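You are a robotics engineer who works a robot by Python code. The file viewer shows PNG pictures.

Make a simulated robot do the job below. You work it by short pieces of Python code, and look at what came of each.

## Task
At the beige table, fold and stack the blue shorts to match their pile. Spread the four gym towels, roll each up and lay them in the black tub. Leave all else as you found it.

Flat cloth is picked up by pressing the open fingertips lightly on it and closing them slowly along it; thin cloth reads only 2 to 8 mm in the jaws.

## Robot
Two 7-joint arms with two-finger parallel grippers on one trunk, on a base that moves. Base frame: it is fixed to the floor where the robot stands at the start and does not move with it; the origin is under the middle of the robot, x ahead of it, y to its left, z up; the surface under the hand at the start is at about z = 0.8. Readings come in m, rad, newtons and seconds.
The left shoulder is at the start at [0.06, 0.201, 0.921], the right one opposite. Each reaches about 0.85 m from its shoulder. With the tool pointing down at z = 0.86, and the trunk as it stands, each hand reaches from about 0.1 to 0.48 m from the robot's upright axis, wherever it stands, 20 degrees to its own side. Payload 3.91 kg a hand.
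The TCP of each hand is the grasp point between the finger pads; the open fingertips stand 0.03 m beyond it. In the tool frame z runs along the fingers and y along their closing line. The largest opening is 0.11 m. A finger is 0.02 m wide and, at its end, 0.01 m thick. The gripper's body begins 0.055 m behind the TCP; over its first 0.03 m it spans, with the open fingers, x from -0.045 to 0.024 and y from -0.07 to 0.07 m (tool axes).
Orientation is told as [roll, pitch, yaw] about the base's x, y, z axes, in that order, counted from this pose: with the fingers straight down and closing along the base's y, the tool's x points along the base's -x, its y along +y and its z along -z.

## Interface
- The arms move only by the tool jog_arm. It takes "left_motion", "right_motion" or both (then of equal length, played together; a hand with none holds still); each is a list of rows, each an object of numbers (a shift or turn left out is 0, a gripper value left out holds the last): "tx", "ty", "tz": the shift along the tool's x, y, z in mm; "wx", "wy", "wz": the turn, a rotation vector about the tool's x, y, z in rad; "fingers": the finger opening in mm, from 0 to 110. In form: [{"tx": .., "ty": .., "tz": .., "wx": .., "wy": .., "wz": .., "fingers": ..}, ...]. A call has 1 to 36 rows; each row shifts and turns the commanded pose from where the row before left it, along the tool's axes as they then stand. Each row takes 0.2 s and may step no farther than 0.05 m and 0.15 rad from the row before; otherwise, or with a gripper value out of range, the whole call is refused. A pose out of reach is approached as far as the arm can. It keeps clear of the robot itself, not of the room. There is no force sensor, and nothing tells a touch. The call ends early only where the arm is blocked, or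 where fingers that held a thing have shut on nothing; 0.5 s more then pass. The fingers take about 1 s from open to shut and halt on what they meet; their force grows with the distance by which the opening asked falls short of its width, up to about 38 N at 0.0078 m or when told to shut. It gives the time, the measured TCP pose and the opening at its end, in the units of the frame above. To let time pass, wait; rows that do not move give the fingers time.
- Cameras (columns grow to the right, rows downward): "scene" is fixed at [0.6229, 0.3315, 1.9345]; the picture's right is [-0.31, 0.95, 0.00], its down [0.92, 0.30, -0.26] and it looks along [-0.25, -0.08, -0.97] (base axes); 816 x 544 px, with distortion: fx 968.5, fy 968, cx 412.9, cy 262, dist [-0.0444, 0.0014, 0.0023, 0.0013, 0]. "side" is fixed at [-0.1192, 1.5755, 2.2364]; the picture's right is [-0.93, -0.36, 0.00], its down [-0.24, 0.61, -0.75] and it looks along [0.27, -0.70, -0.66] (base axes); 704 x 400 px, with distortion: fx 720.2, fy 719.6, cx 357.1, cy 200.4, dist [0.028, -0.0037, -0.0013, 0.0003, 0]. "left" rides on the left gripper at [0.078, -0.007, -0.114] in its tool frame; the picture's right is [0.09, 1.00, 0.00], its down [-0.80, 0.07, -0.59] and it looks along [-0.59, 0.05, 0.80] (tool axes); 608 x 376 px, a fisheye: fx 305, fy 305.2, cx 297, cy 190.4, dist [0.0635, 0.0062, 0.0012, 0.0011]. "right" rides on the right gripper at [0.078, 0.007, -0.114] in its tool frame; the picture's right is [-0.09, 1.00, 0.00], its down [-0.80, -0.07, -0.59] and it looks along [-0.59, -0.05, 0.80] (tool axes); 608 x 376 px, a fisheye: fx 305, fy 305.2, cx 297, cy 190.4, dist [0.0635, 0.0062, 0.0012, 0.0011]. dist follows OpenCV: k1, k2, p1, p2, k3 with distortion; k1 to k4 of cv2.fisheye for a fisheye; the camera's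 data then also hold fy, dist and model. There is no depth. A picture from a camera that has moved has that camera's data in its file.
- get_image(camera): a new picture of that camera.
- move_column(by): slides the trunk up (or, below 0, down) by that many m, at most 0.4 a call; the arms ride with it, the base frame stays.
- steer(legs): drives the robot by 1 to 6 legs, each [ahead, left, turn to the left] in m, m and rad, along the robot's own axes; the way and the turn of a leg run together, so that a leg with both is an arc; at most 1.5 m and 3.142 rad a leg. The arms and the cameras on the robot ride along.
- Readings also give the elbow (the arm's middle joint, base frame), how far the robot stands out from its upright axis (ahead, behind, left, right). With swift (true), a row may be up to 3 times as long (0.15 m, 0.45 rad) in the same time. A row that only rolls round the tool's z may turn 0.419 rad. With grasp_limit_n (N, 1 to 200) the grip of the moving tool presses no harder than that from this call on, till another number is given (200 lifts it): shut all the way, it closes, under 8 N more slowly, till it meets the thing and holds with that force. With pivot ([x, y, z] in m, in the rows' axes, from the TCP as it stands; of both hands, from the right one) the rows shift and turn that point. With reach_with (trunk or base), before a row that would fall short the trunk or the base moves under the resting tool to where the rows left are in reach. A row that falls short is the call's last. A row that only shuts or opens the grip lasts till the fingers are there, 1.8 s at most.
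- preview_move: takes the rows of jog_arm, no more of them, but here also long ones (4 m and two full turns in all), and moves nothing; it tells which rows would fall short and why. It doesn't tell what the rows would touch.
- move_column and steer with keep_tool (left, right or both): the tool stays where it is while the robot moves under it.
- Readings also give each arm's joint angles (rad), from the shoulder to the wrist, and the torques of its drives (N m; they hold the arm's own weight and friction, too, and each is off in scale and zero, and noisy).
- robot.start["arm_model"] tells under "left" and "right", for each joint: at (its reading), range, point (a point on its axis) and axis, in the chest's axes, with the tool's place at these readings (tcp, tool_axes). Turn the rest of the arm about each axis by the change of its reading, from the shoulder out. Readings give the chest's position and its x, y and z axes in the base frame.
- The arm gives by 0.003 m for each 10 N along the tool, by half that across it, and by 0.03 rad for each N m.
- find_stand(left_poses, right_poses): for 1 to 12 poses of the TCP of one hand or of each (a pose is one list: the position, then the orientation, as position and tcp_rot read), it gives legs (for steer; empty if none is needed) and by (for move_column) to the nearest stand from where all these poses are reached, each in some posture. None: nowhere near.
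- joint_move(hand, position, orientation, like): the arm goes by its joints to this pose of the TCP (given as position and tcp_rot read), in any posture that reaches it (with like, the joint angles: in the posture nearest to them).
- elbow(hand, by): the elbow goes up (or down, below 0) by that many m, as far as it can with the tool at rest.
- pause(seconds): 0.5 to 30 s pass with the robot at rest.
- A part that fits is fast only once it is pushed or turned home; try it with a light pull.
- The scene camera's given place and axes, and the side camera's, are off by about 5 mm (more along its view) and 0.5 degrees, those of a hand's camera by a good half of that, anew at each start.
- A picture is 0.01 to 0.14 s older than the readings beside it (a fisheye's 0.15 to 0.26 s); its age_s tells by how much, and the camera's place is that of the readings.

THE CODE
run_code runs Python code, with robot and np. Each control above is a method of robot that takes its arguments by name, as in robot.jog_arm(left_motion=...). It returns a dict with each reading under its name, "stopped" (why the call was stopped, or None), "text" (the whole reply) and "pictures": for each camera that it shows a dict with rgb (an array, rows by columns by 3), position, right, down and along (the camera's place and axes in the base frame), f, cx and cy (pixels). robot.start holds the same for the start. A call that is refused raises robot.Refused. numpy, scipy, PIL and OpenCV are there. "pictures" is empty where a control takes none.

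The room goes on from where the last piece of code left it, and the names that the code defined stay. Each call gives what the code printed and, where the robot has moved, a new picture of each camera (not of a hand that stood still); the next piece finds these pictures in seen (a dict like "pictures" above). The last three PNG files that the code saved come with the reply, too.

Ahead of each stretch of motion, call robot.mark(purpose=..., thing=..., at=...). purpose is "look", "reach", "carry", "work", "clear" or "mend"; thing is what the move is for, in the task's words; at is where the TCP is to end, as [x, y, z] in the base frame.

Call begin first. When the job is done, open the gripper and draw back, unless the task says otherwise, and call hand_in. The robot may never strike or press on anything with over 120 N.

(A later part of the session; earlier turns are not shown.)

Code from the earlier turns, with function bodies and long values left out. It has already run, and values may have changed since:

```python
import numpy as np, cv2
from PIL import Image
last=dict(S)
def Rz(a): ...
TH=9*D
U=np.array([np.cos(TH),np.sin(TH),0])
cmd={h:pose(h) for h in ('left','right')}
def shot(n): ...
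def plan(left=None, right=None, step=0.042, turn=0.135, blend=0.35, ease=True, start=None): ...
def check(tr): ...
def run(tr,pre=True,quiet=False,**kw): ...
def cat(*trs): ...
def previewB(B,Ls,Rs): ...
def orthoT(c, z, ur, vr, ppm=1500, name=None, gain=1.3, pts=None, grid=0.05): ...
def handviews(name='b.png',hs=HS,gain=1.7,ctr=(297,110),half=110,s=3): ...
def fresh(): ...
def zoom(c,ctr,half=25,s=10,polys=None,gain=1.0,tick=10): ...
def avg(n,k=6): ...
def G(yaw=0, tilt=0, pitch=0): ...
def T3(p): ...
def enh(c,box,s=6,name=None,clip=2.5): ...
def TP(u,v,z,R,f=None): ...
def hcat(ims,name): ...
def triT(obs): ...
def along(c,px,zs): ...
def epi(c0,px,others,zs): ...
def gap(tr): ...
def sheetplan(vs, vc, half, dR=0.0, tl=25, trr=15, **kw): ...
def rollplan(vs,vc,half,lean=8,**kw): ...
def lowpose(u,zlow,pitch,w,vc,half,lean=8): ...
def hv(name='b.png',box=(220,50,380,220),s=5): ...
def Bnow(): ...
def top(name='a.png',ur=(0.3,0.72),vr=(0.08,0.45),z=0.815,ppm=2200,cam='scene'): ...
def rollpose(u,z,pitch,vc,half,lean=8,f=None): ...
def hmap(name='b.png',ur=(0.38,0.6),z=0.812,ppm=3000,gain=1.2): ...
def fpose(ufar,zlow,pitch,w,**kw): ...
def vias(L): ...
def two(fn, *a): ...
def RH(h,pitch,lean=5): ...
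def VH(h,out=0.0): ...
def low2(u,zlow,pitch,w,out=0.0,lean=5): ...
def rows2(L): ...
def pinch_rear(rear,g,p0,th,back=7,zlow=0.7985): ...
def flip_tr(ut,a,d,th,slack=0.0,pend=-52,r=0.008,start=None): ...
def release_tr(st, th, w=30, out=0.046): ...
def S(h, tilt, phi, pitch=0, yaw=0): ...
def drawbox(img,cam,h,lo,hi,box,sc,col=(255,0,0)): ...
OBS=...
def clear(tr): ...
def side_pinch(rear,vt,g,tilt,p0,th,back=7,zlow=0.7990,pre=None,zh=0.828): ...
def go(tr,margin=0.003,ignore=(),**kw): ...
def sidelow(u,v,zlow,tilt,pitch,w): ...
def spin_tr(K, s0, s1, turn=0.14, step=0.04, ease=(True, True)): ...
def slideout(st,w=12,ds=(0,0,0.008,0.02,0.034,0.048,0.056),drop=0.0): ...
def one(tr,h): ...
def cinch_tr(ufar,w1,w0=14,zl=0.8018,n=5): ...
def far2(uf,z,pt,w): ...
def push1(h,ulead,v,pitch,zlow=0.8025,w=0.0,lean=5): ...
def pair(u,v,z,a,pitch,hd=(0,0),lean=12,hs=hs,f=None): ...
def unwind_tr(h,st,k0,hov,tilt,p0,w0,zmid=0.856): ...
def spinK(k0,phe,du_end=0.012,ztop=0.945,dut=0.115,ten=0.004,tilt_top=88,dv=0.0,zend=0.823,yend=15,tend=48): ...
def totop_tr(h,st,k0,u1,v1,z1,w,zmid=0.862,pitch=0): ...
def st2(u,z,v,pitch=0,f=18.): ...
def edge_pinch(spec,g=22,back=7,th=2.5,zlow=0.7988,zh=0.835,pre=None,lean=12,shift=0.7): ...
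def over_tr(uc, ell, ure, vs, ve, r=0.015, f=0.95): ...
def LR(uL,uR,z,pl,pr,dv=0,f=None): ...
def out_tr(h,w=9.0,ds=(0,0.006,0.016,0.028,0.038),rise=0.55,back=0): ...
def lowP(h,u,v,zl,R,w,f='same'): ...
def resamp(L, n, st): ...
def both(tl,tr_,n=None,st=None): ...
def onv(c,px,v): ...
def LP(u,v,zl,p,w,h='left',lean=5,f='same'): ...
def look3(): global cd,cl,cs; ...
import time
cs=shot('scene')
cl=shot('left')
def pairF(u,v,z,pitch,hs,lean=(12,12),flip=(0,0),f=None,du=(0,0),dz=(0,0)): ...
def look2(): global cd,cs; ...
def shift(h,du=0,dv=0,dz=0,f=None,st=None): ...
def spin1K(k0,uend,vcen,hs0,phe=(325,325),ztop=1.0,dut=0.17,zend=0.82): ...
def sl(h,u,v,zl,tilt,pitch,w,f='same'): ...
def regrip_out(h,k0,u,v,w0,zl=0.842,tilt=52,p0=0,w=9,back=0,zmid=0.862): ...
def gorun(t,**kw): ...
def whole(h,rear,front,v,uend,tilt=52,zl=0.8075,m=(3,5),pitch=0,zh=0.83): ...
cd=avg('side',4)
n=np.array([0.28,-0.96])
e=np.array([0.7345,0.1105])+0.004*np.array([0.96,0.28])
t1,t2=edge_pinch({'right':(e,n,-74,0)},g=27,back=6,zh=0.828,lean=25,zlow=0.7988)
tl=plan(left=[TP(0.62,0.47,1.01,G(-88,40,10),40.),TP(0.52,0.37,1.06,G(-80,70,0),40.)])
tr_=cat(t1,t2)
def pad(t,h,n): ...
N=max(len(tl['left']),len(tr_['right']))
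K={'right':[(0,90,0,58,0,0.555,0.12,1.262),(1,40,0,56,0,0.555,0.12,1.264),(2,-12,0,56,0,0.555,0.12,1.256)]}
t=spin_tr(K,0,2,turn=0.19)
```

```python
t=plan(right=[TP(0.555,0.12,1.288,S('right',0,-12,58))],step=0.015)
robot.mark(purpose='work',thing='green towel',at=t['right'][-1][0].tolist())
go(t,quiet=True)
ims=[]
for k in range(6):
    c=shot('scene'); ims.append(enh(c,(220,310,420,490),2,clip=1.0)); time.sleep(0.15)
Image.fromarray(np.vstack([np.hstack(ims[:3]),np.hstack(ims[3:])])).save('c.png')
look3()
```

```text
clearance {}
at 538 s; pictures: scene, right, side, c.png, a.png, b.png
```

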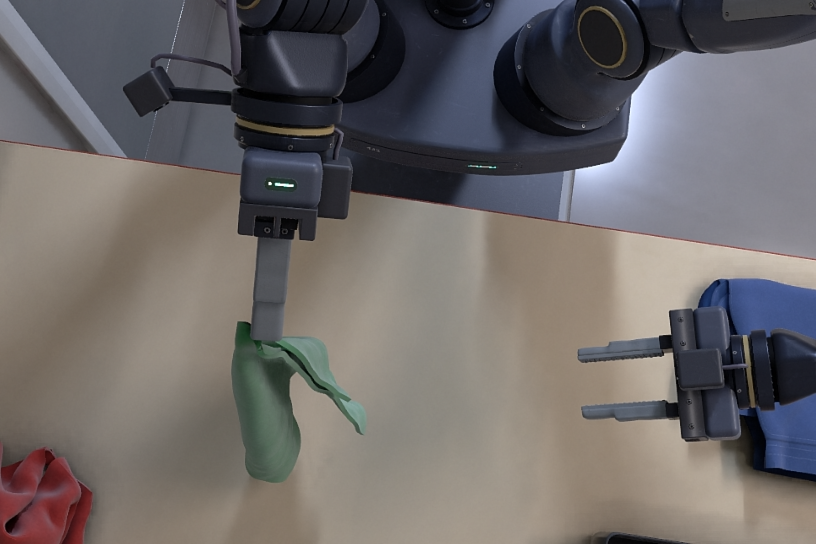

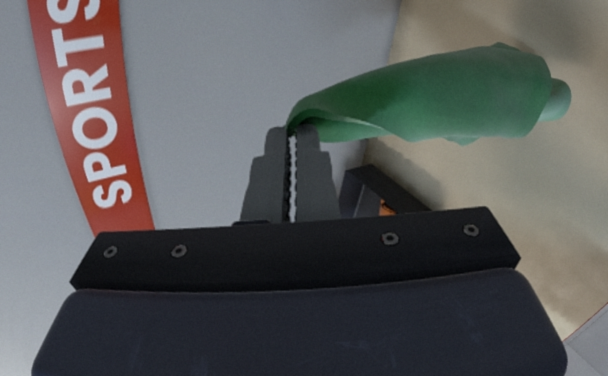

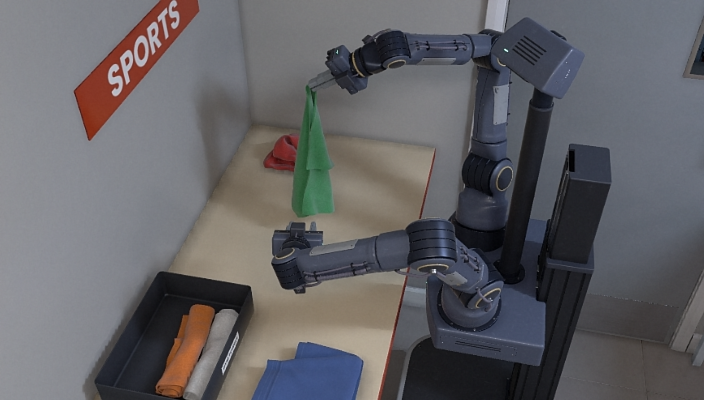

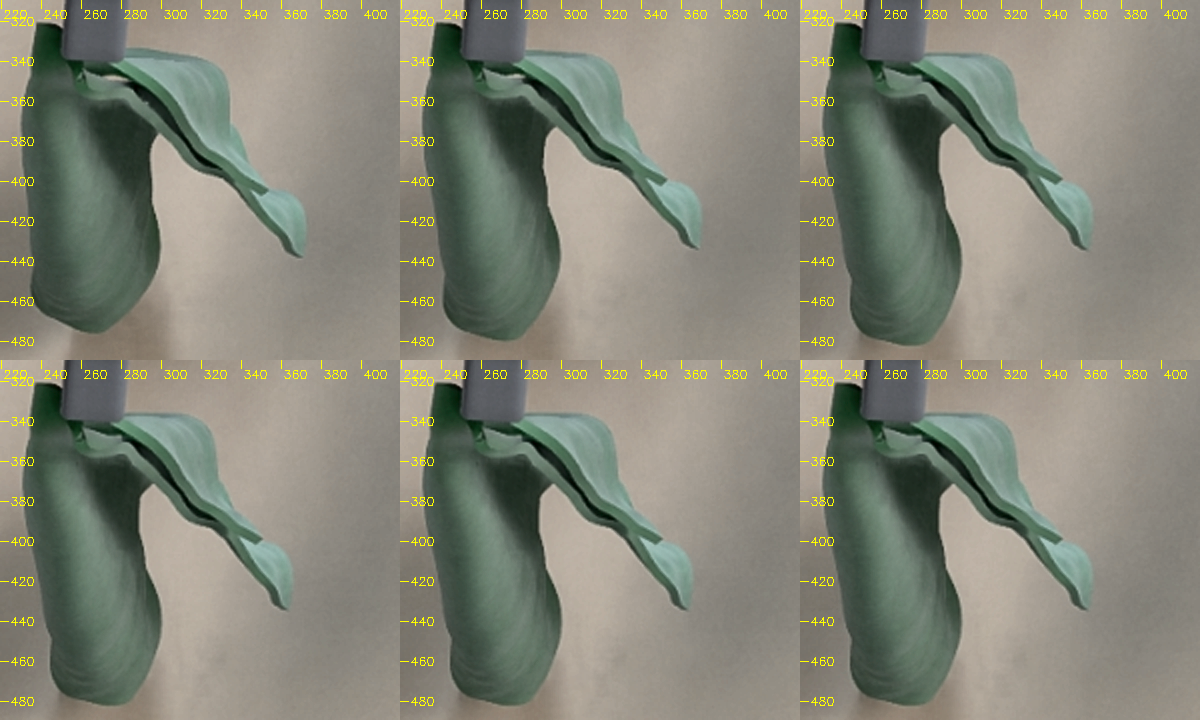

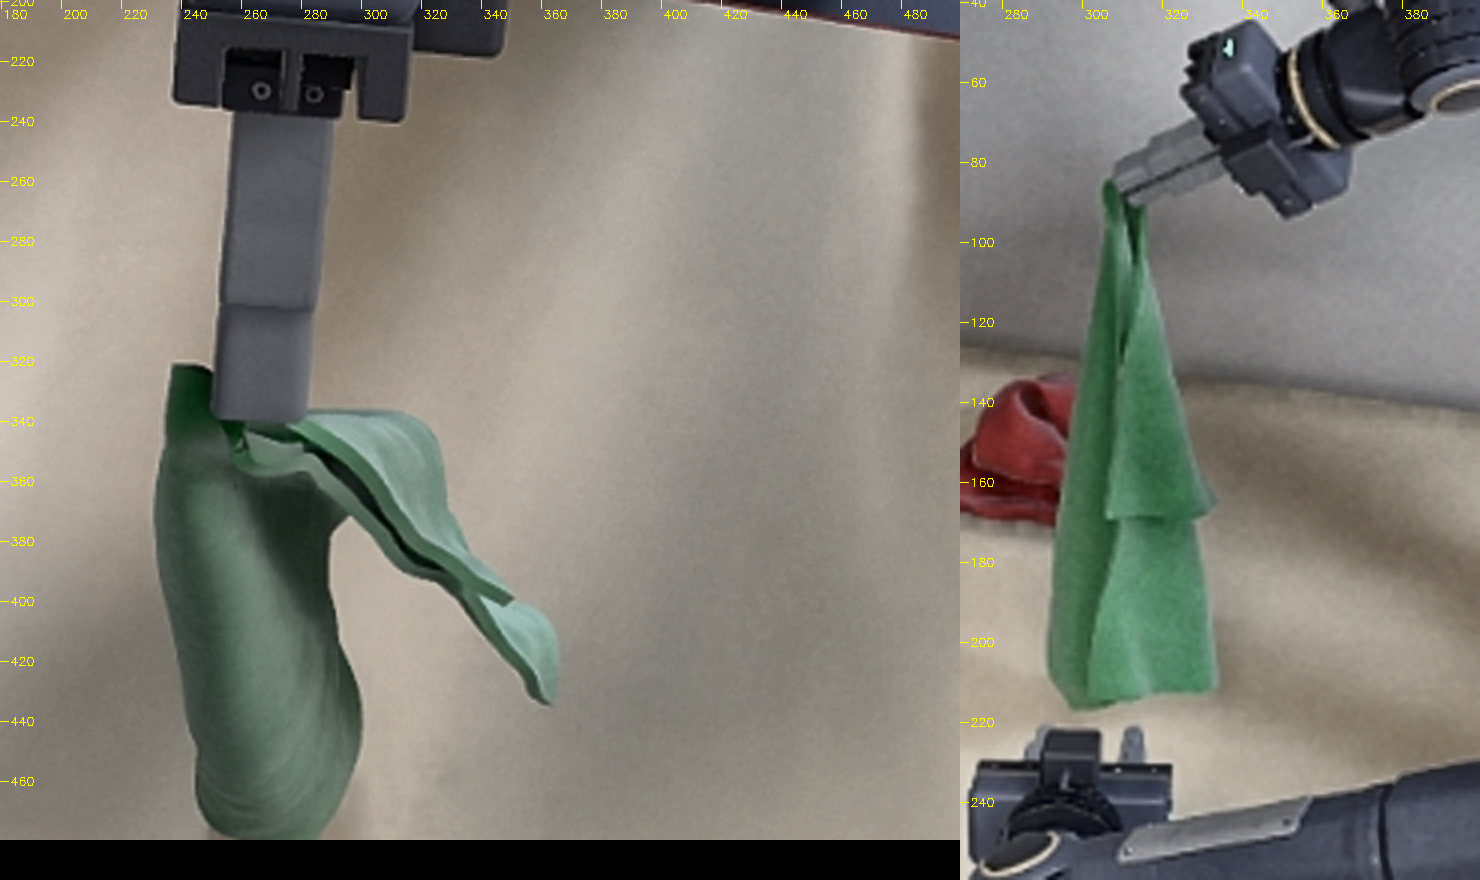

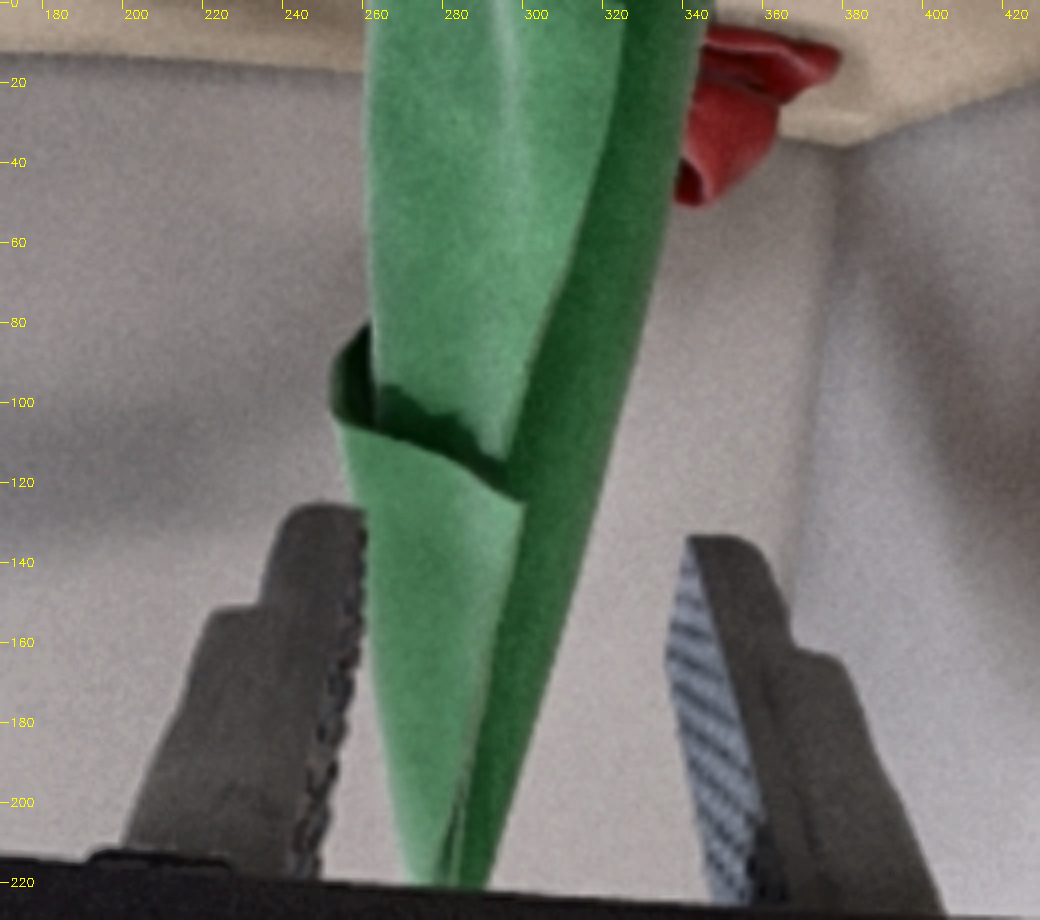

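```python
pc,e=triT([(cs,(351,400)),(cd,(306,169)),(cl,(300,125))]); print(pc,e)
print('bottom edge',triT([(cs,(331,375)),(cl,(279,113))]),'wing',triT([(cs,(336,398)),(cl,(295,115))]))
Rg=G(-104,76,0); d=Rz(-TH)@Rg[:,2]
tg=pc+np.array([0,0,0.006])-0.035*d
t=plan(left=[TP(*tg,Rg,30.)],step=0.04); print(check(t))
robot.mark(purpose='reach',thing='green towel',at=t['left'][-1][0].tolist())
go(t)
cs=shot('scene'); cl=shot('left'); hcat([enh(cs,(280,340,420,460),6,clip=1.0),enh(cl,(220,40,380,220),4,clip=2)],'a.png')
```

```text
[0.5651 0.1663 1.064 ] [[0.3, -0.1], [0.7, -0.1], [1.5, 0.0]]
bottom edge (array([0.5422, 0.1431, 1.0522]), [[0.0, -2.1], [1.5, -0.1]]) wing (array([0.5618, 0.151 , 1.0529]), [[-0.1, -2.8], [2.0, -0.1]])
every row is in reach
clearance {}
t=540.3 base [0.0094, 0.2052, 0.149] chest z 1.0021
  left [0.5371 0.316  1.085 ] err mm [-0.5  0.5 -0.7] rot err [ 0.002  0.004 -0.001] grip 0.0304 elbow [0.255, 0.585, 1.196] tq [-7.7, -23.63, 4.98, -4.56, 1.16, 0.23, 0.0]
  right [0.5062 0.201  1.3042] err mm [ 1.9 -0.4  0.3] rot err [ 0.003  0.005 -0.003] grip 0.0032 elbow [0.141, -0.058, 1.33] tq [-2.66, -3.84, 3.2, -5.98, -1.0, -0.88, 0.02]
at 541 s; pictures: scene, left, side, a.png
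```

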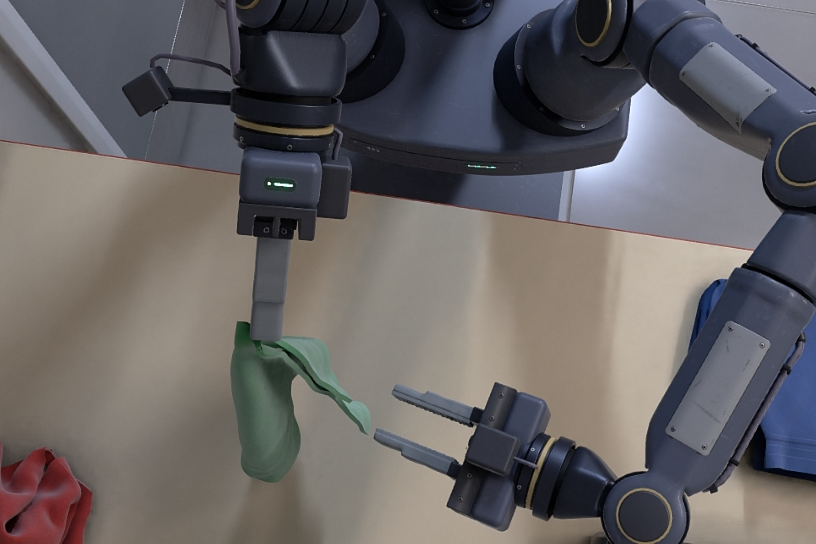

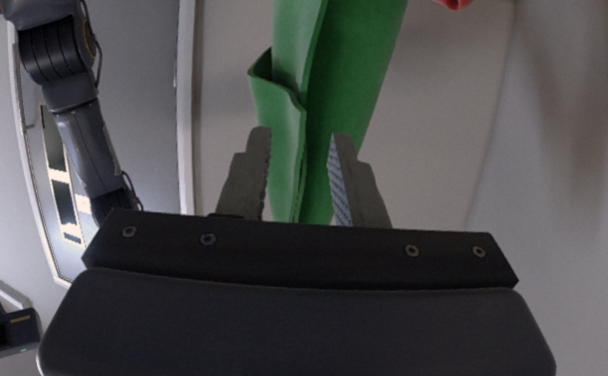

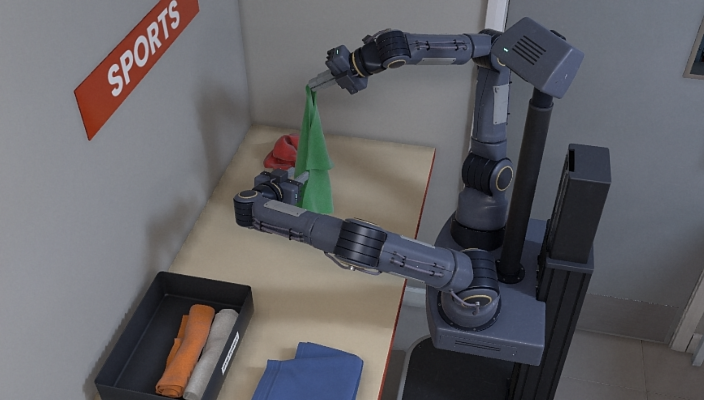

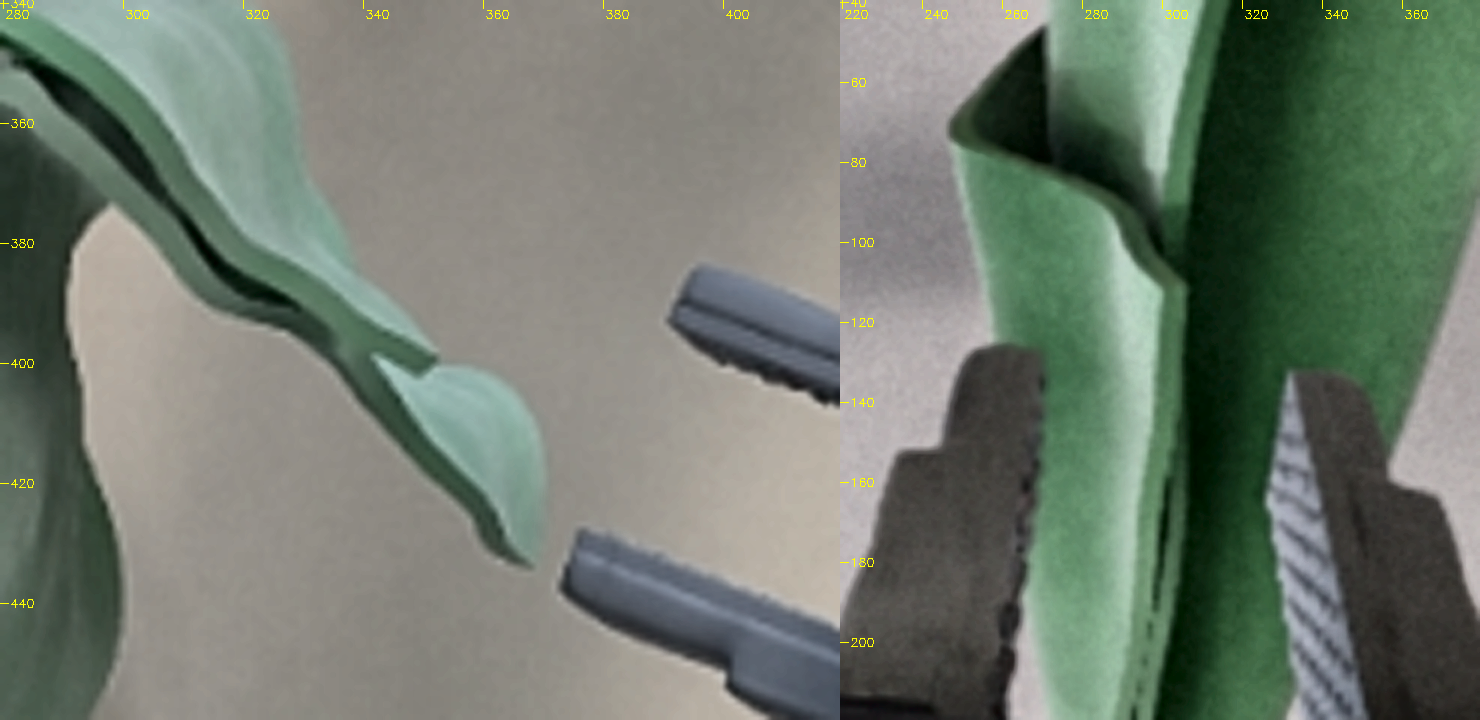

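```python
pc,e=triT([(cs,(351.5,400.5)),(cl,(304,112))]); print(pc,e)
tg=pc+0.0135*d+np.array([-0.004,0.001,0.005])
t=plan(left=[TP(*tg,Rg,26.)],step=0.018)
robot.mark(purpose='reach',thing='green towel',at=t['left'][-1][0].tolist())
go(t,quiet=True)
cs=shot('scene'); cl=shot('left'); hcat([enh(cs,(280,340,420,460),6,clip=1.0),enh(cl,(220,40,380,220),4,clip=2)],'a.png')
```

```text
[0.5662 0.1667 1.0656] [[-0.1, 0.4], [-0.5, 0.0]]
clearance {}
at 542 s; pictures: scene, left, side, a.png
```

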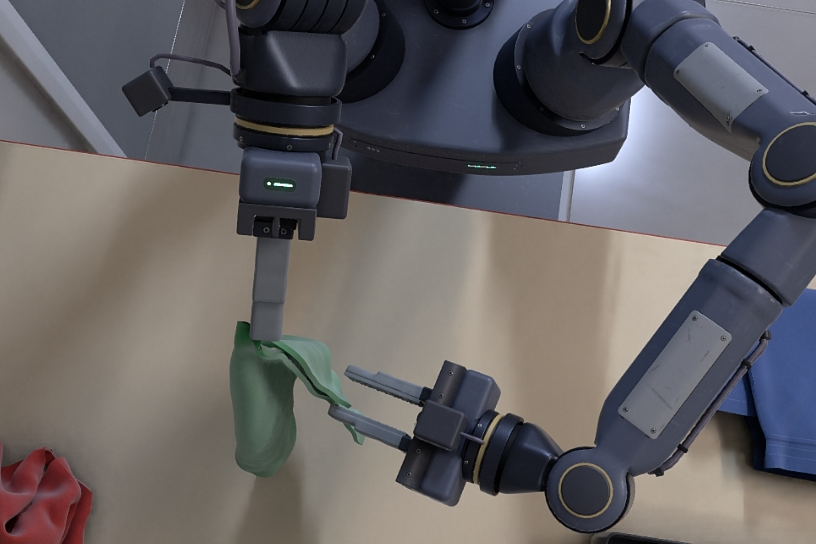

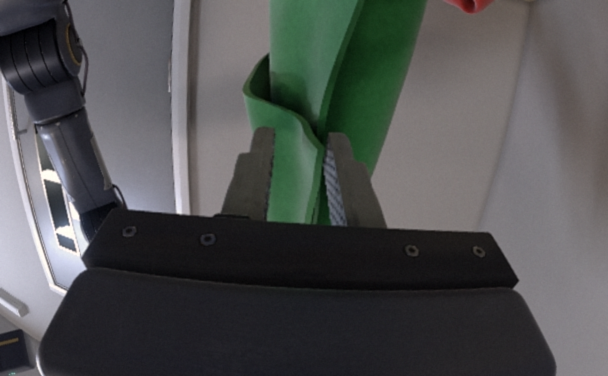

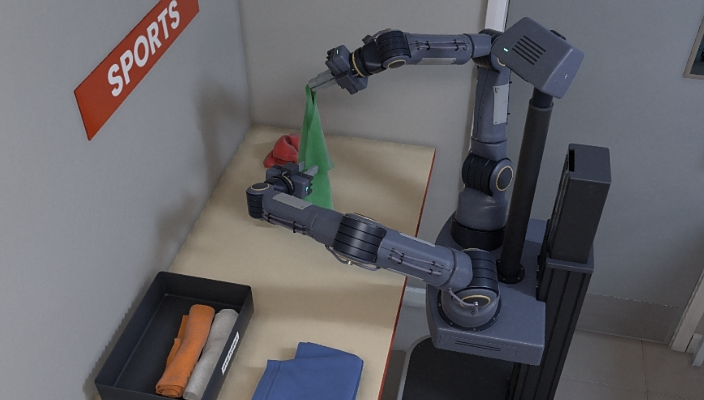

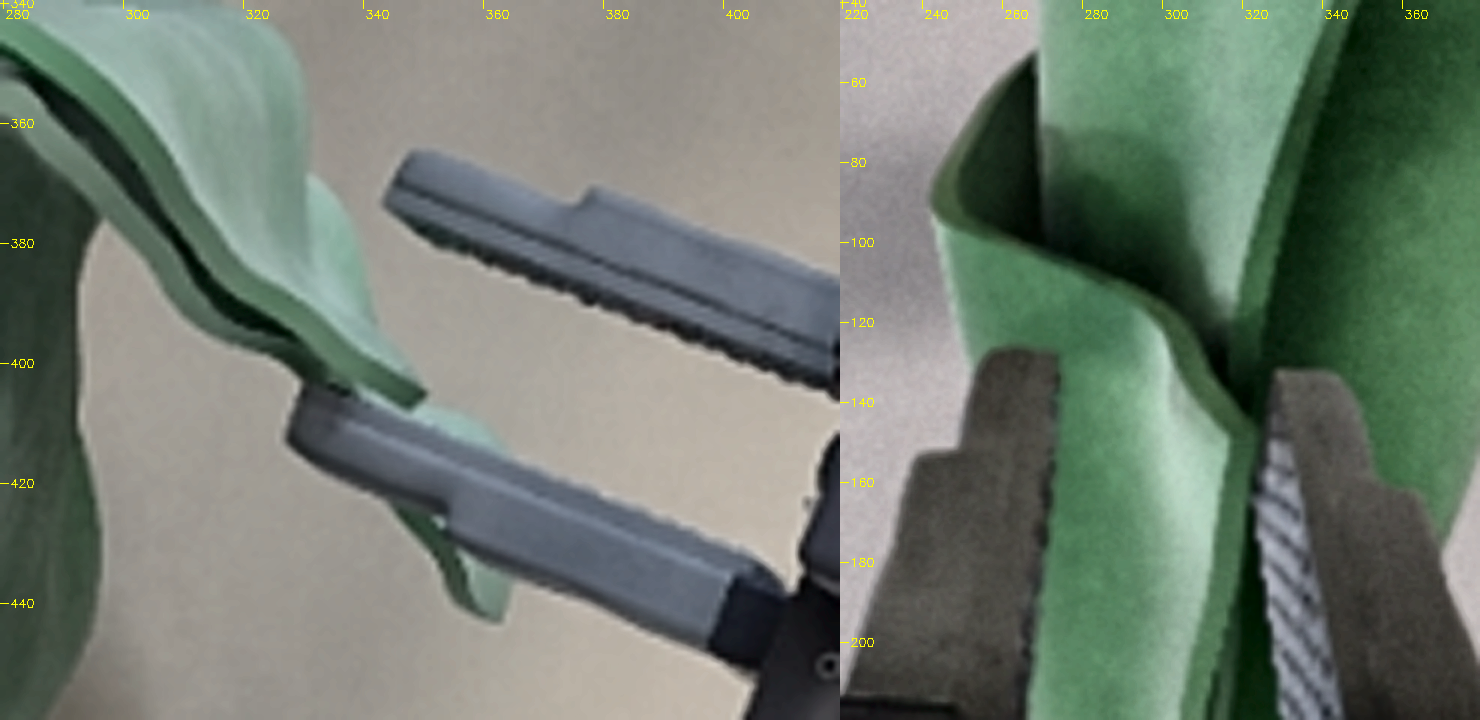

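```python
p,R=cmd['left']; p2=p-0.003*R[:,2]+U*0.006
run({'left':[(p2,R,None),(p2,R,0.0)]},pre=False)
cs=shot('scene'); cl=shot('left'); hcat([enh(cs,(280,340,420,460),6,clip=1.0),enh(cl,(220,40,380,220),4,clip=2)],'a.png')
```

```text
t=542.8 base [0.0094, 0.2052, 0.149] chest z 1.0021
  left [0.5359 0.2738 1.0744] err mm [-0.7  0.4 -0.9] rot err [-0.     0.006 -0.001] grip 0.0022 elbow [0.265, 0.573, 1.195] tq [-7.93, -23.18, 5.3, -4.14, 1.13, 0.14, 0.02]
  right [0.5062 0.2009 1.3043] err mm [ 1.9 -0.5  0.4] rot err [ 0.005  0.006 -0.003] grip 0.0032 elbow [0.141, -0.058, 1.33] tq [-2.53, -4.02, 2.92, -5.87, -0.98, -0.9, 0.03]
at 543 s; pictures: scene, left, side, a.png
```

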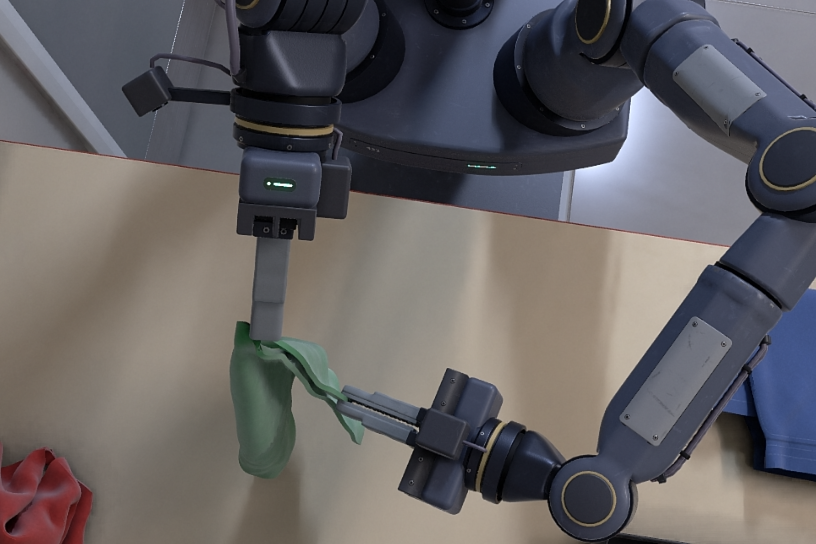

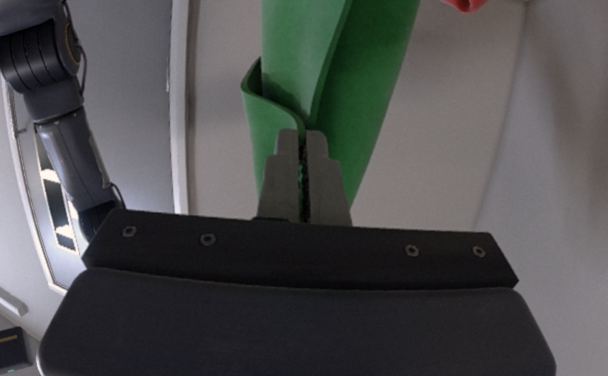

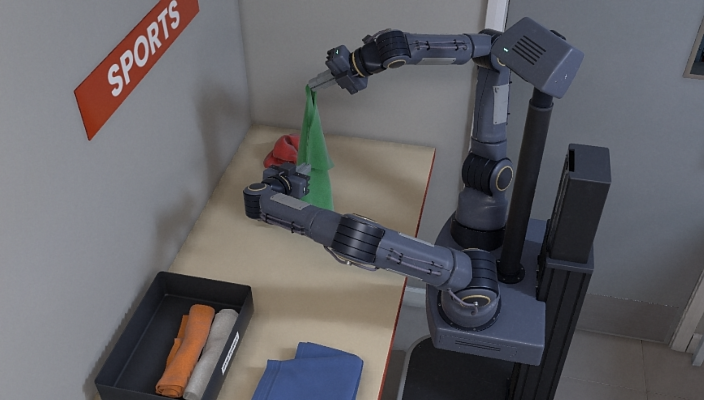

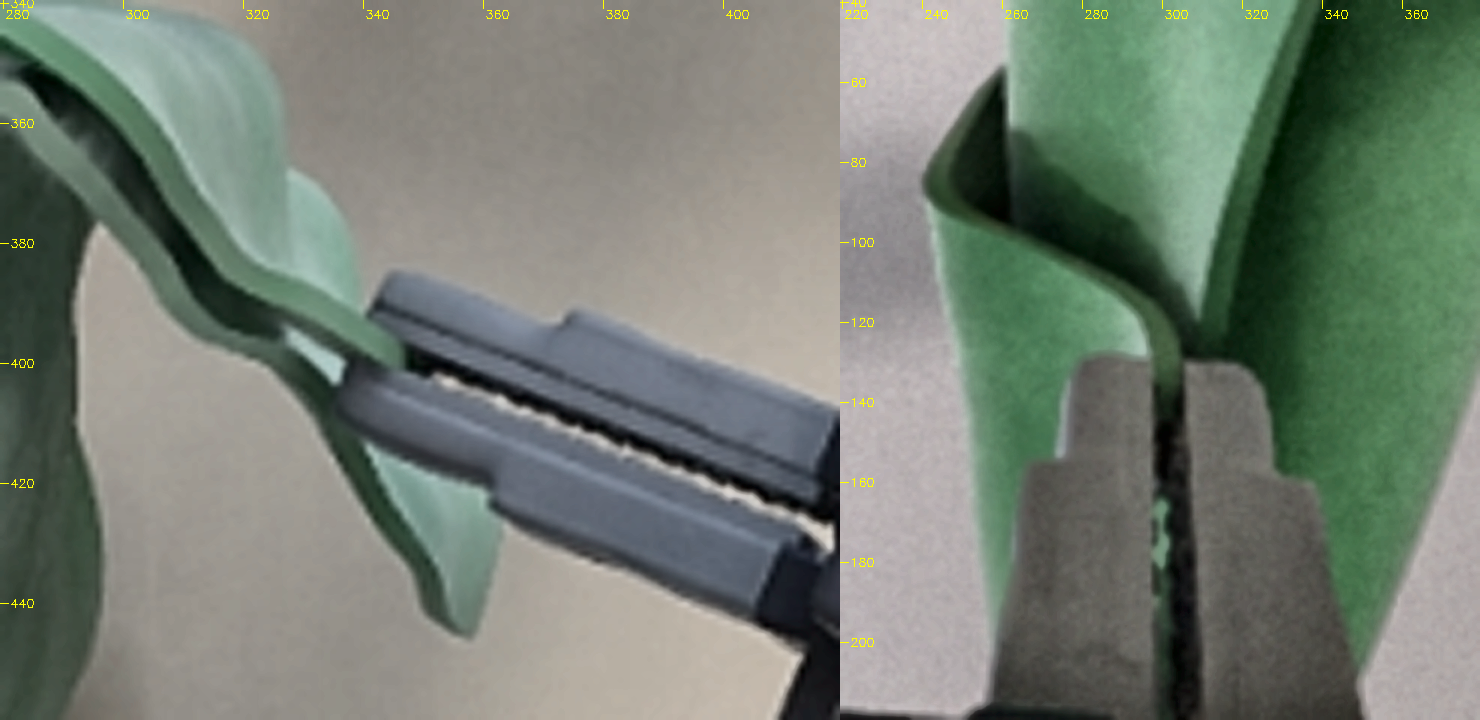

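```python
vt=0.20
tl=plan(left=[TP(0.575,0.255,1.105,G(-96,62,12)),TP(0.62,0.305,1.185,G(-90,36,36)),TP(0.67,vt+0.111,1.235,S('left',20,0,52))],step=0.024)
K={'right':[(0,-12,0,58,0,0.555,0.12,1.288),(1,45,4,57,0,0.585,0.112,1.265),(2,115,12,55,0,0.625,0.098,1.245),(3,175,20,52,0,0.67,vt-0.111,1.235)]}
tr_=spin_tr(K,0,3,turn=0.22); print(len(tl['left']),len(tr_['right']))
t=both(tl,tr_); print(gap(t).round(3),check(t))
```

```text
13 17
[0.219 0.213 0.209 0.207 0.207 0.207 0.207 0.207 0.207 0.208 0.21  0.213
 0.216 0.217 0.218 0.221 0.222] every row is in reach
at 544 s; pictures: scene, side
```

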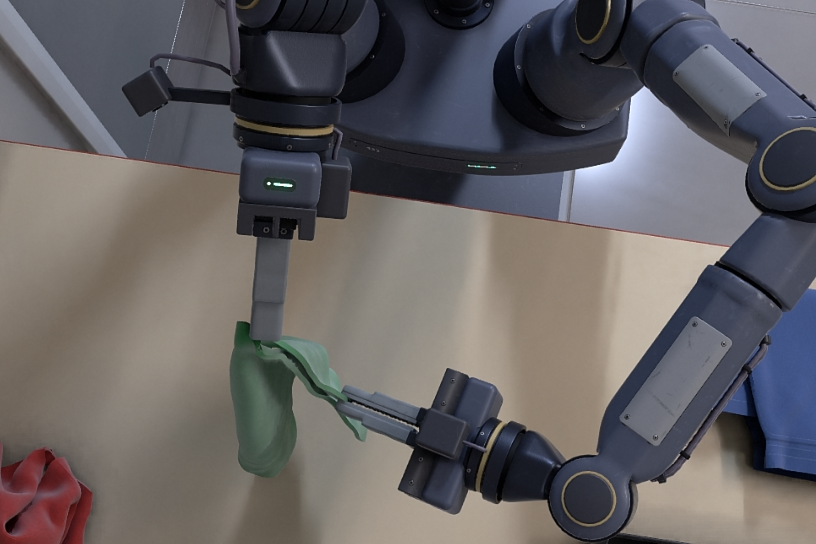

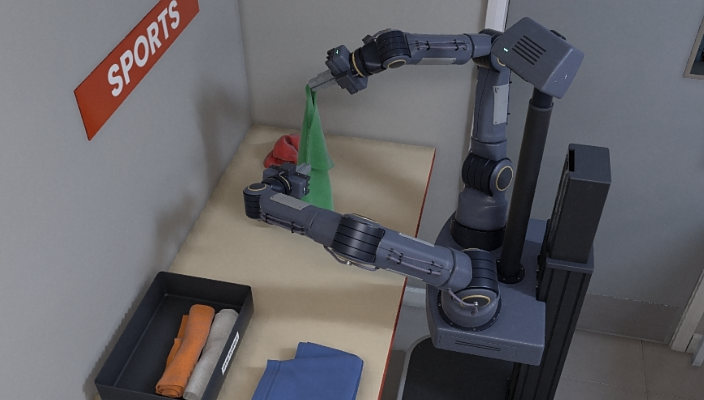

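```python
robot.mark(purpose='work',thing='green towel',at=t['left'][-1][0].tolist())
go(t,swift=True)
print(last['right_joint angles'])
look2()
hv('b.png',box=(60,0,440,230),s=2)
```

```text
clearance {}
t=547.5 base [0.0094, 0.2052, 0.149] chest z 1.0021
  left [0.5889 0.419  1.2516] err mm [-0.7  0.4 -0.8] rot err [0.003 0.002 0.005] grip 0.0022 elbow [0.126, 0.525, 1.309] tq [-5.07, -15.84, 3.04, -6.88, 0.13, -0.71, -0.04]
  right [0.6291 0.1787 1.2531] err mm [ 1.6 -0.4  0.7] rot err [-0.003  0.002 -0.004] grip 0.002 elbow [0.197, -0.016, 1.325] tq [-4.53, -8.18, 2.54, -5.84, 0.35, -1.17, 0.1]
[-0.649, 0.344, -0.459, 1.176, 0.084, 0.806, 1.403]
at 549 s; pictures: scene, right, left, side, a.png, b.png
```

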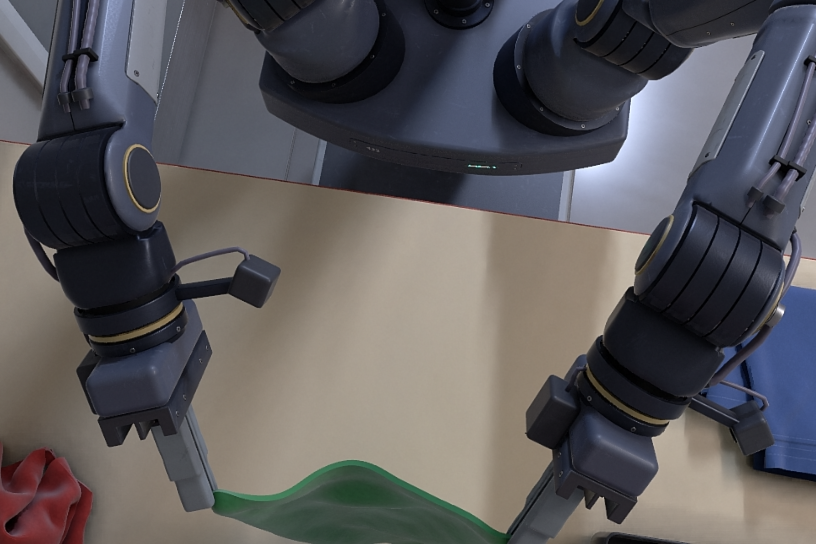

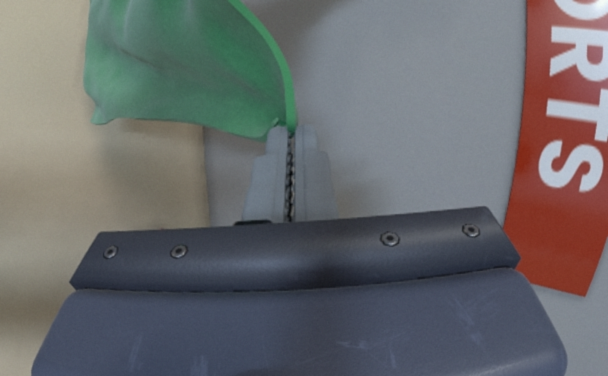

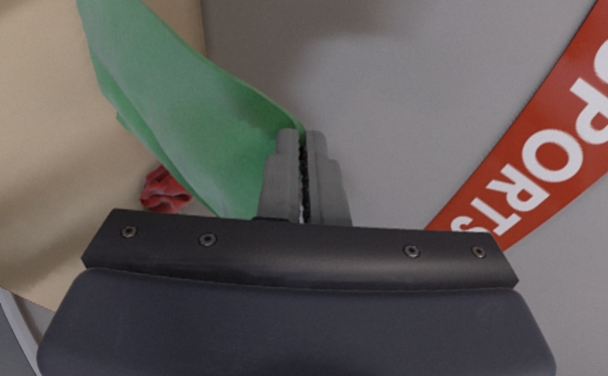

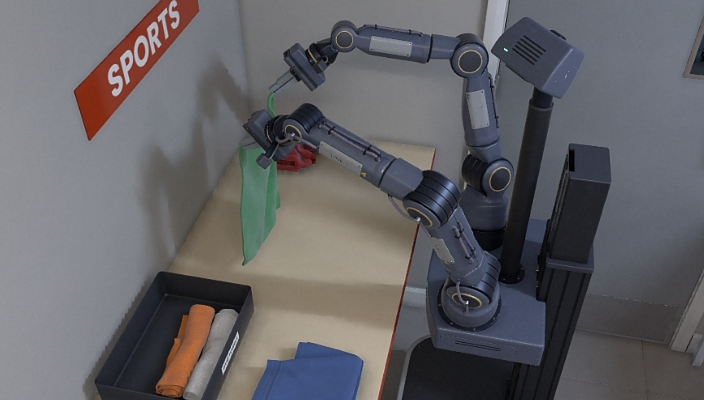

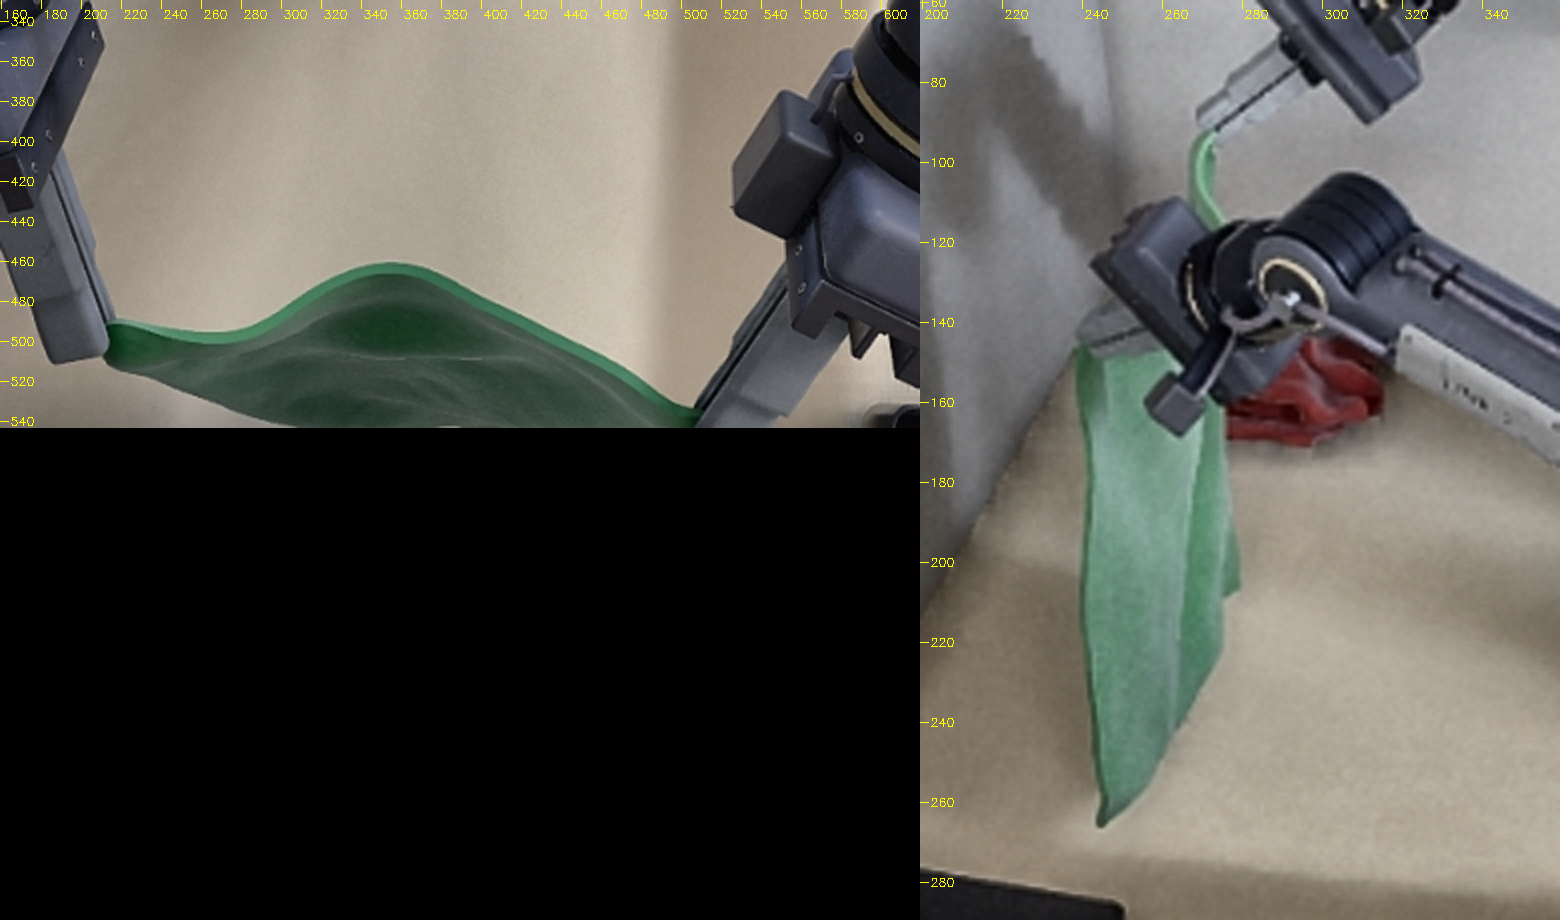

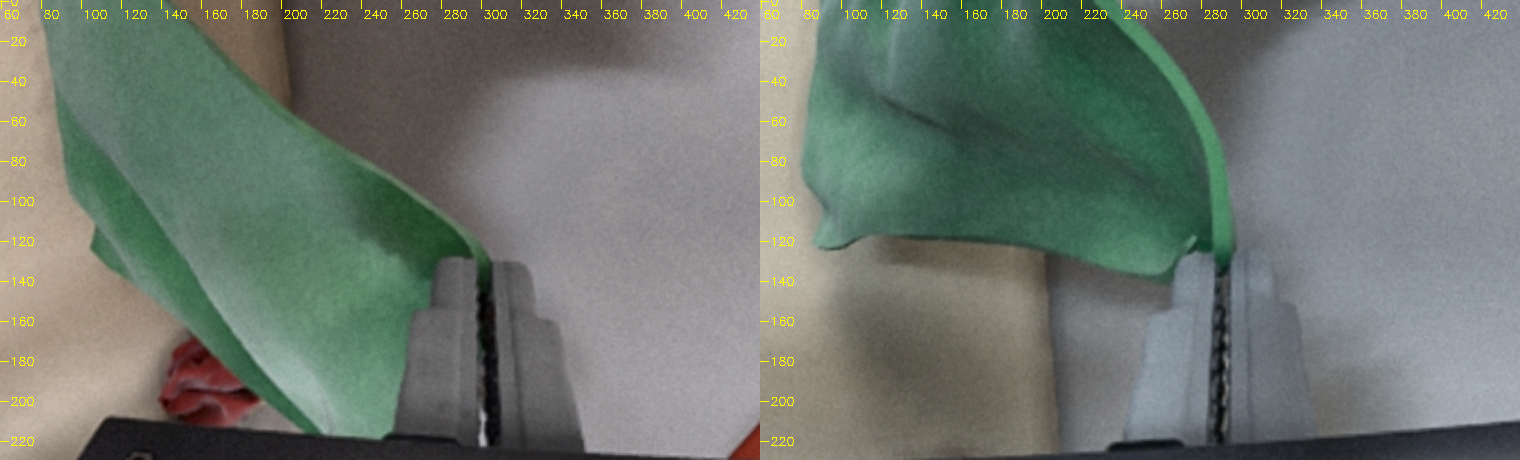

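```python
hs_=0.1158; FL=(0,175/180)
L=[pairF(0.722,vt,1.222,52,hs_,(20,20),FL),pairF(0.698,vt,1.15,47,hs_,(20,20),FL),pairF(0.52,vt,0.975,28,hs_,(20,20),FL),pairF(0.385,vt,0.848,13,hs_,(22,20),FL),pairF(0.330,vt,0.813,8,hs_,(24,20),FL)]
t=plan(**vias(L),step=[0.02,0.026,0.034,0.03,0.02])
print(len(t['left']),check(t))
robot.mark(purpose='work',thing='green towel',at=t['left'][-1][0].tolist())
go(t,ignore=('table',))
top('a.png',ur=(0.27,0.76),vr=(0.02,0.40),z=0.805,ppm=1900)
hv('b.png',box=(160,0,440,230),s=3)
```

```text
23 every row is in reach
clearance {}
t=555.5 base [0.0094, 0.2052, 0.149] chest z 1.0021
  left [0.2699 0.375  0.8401] err mm [-1.  0. -0.] rot err [0.002 0.004 0.004] grip 0.0022 elbow [0.116, 0.562, 1.295] tq [-2.93, -10.0, 2.0, -2.13, 0.15, 0.01, 0.03]
  right [0.3117 0.1255 0.8411] err mm [1.2 1.5 0.2] rot err [ 0.001 -0.001 -0.001] grip 0.002 elbow [0.211, -0.048, 1.316] tq [-2.04, -4.79, 2.71, -2.07, 0.28, 0.0, 0.04]
at 556 s; pictures: scene, right, left, side, a.png, b.png
```

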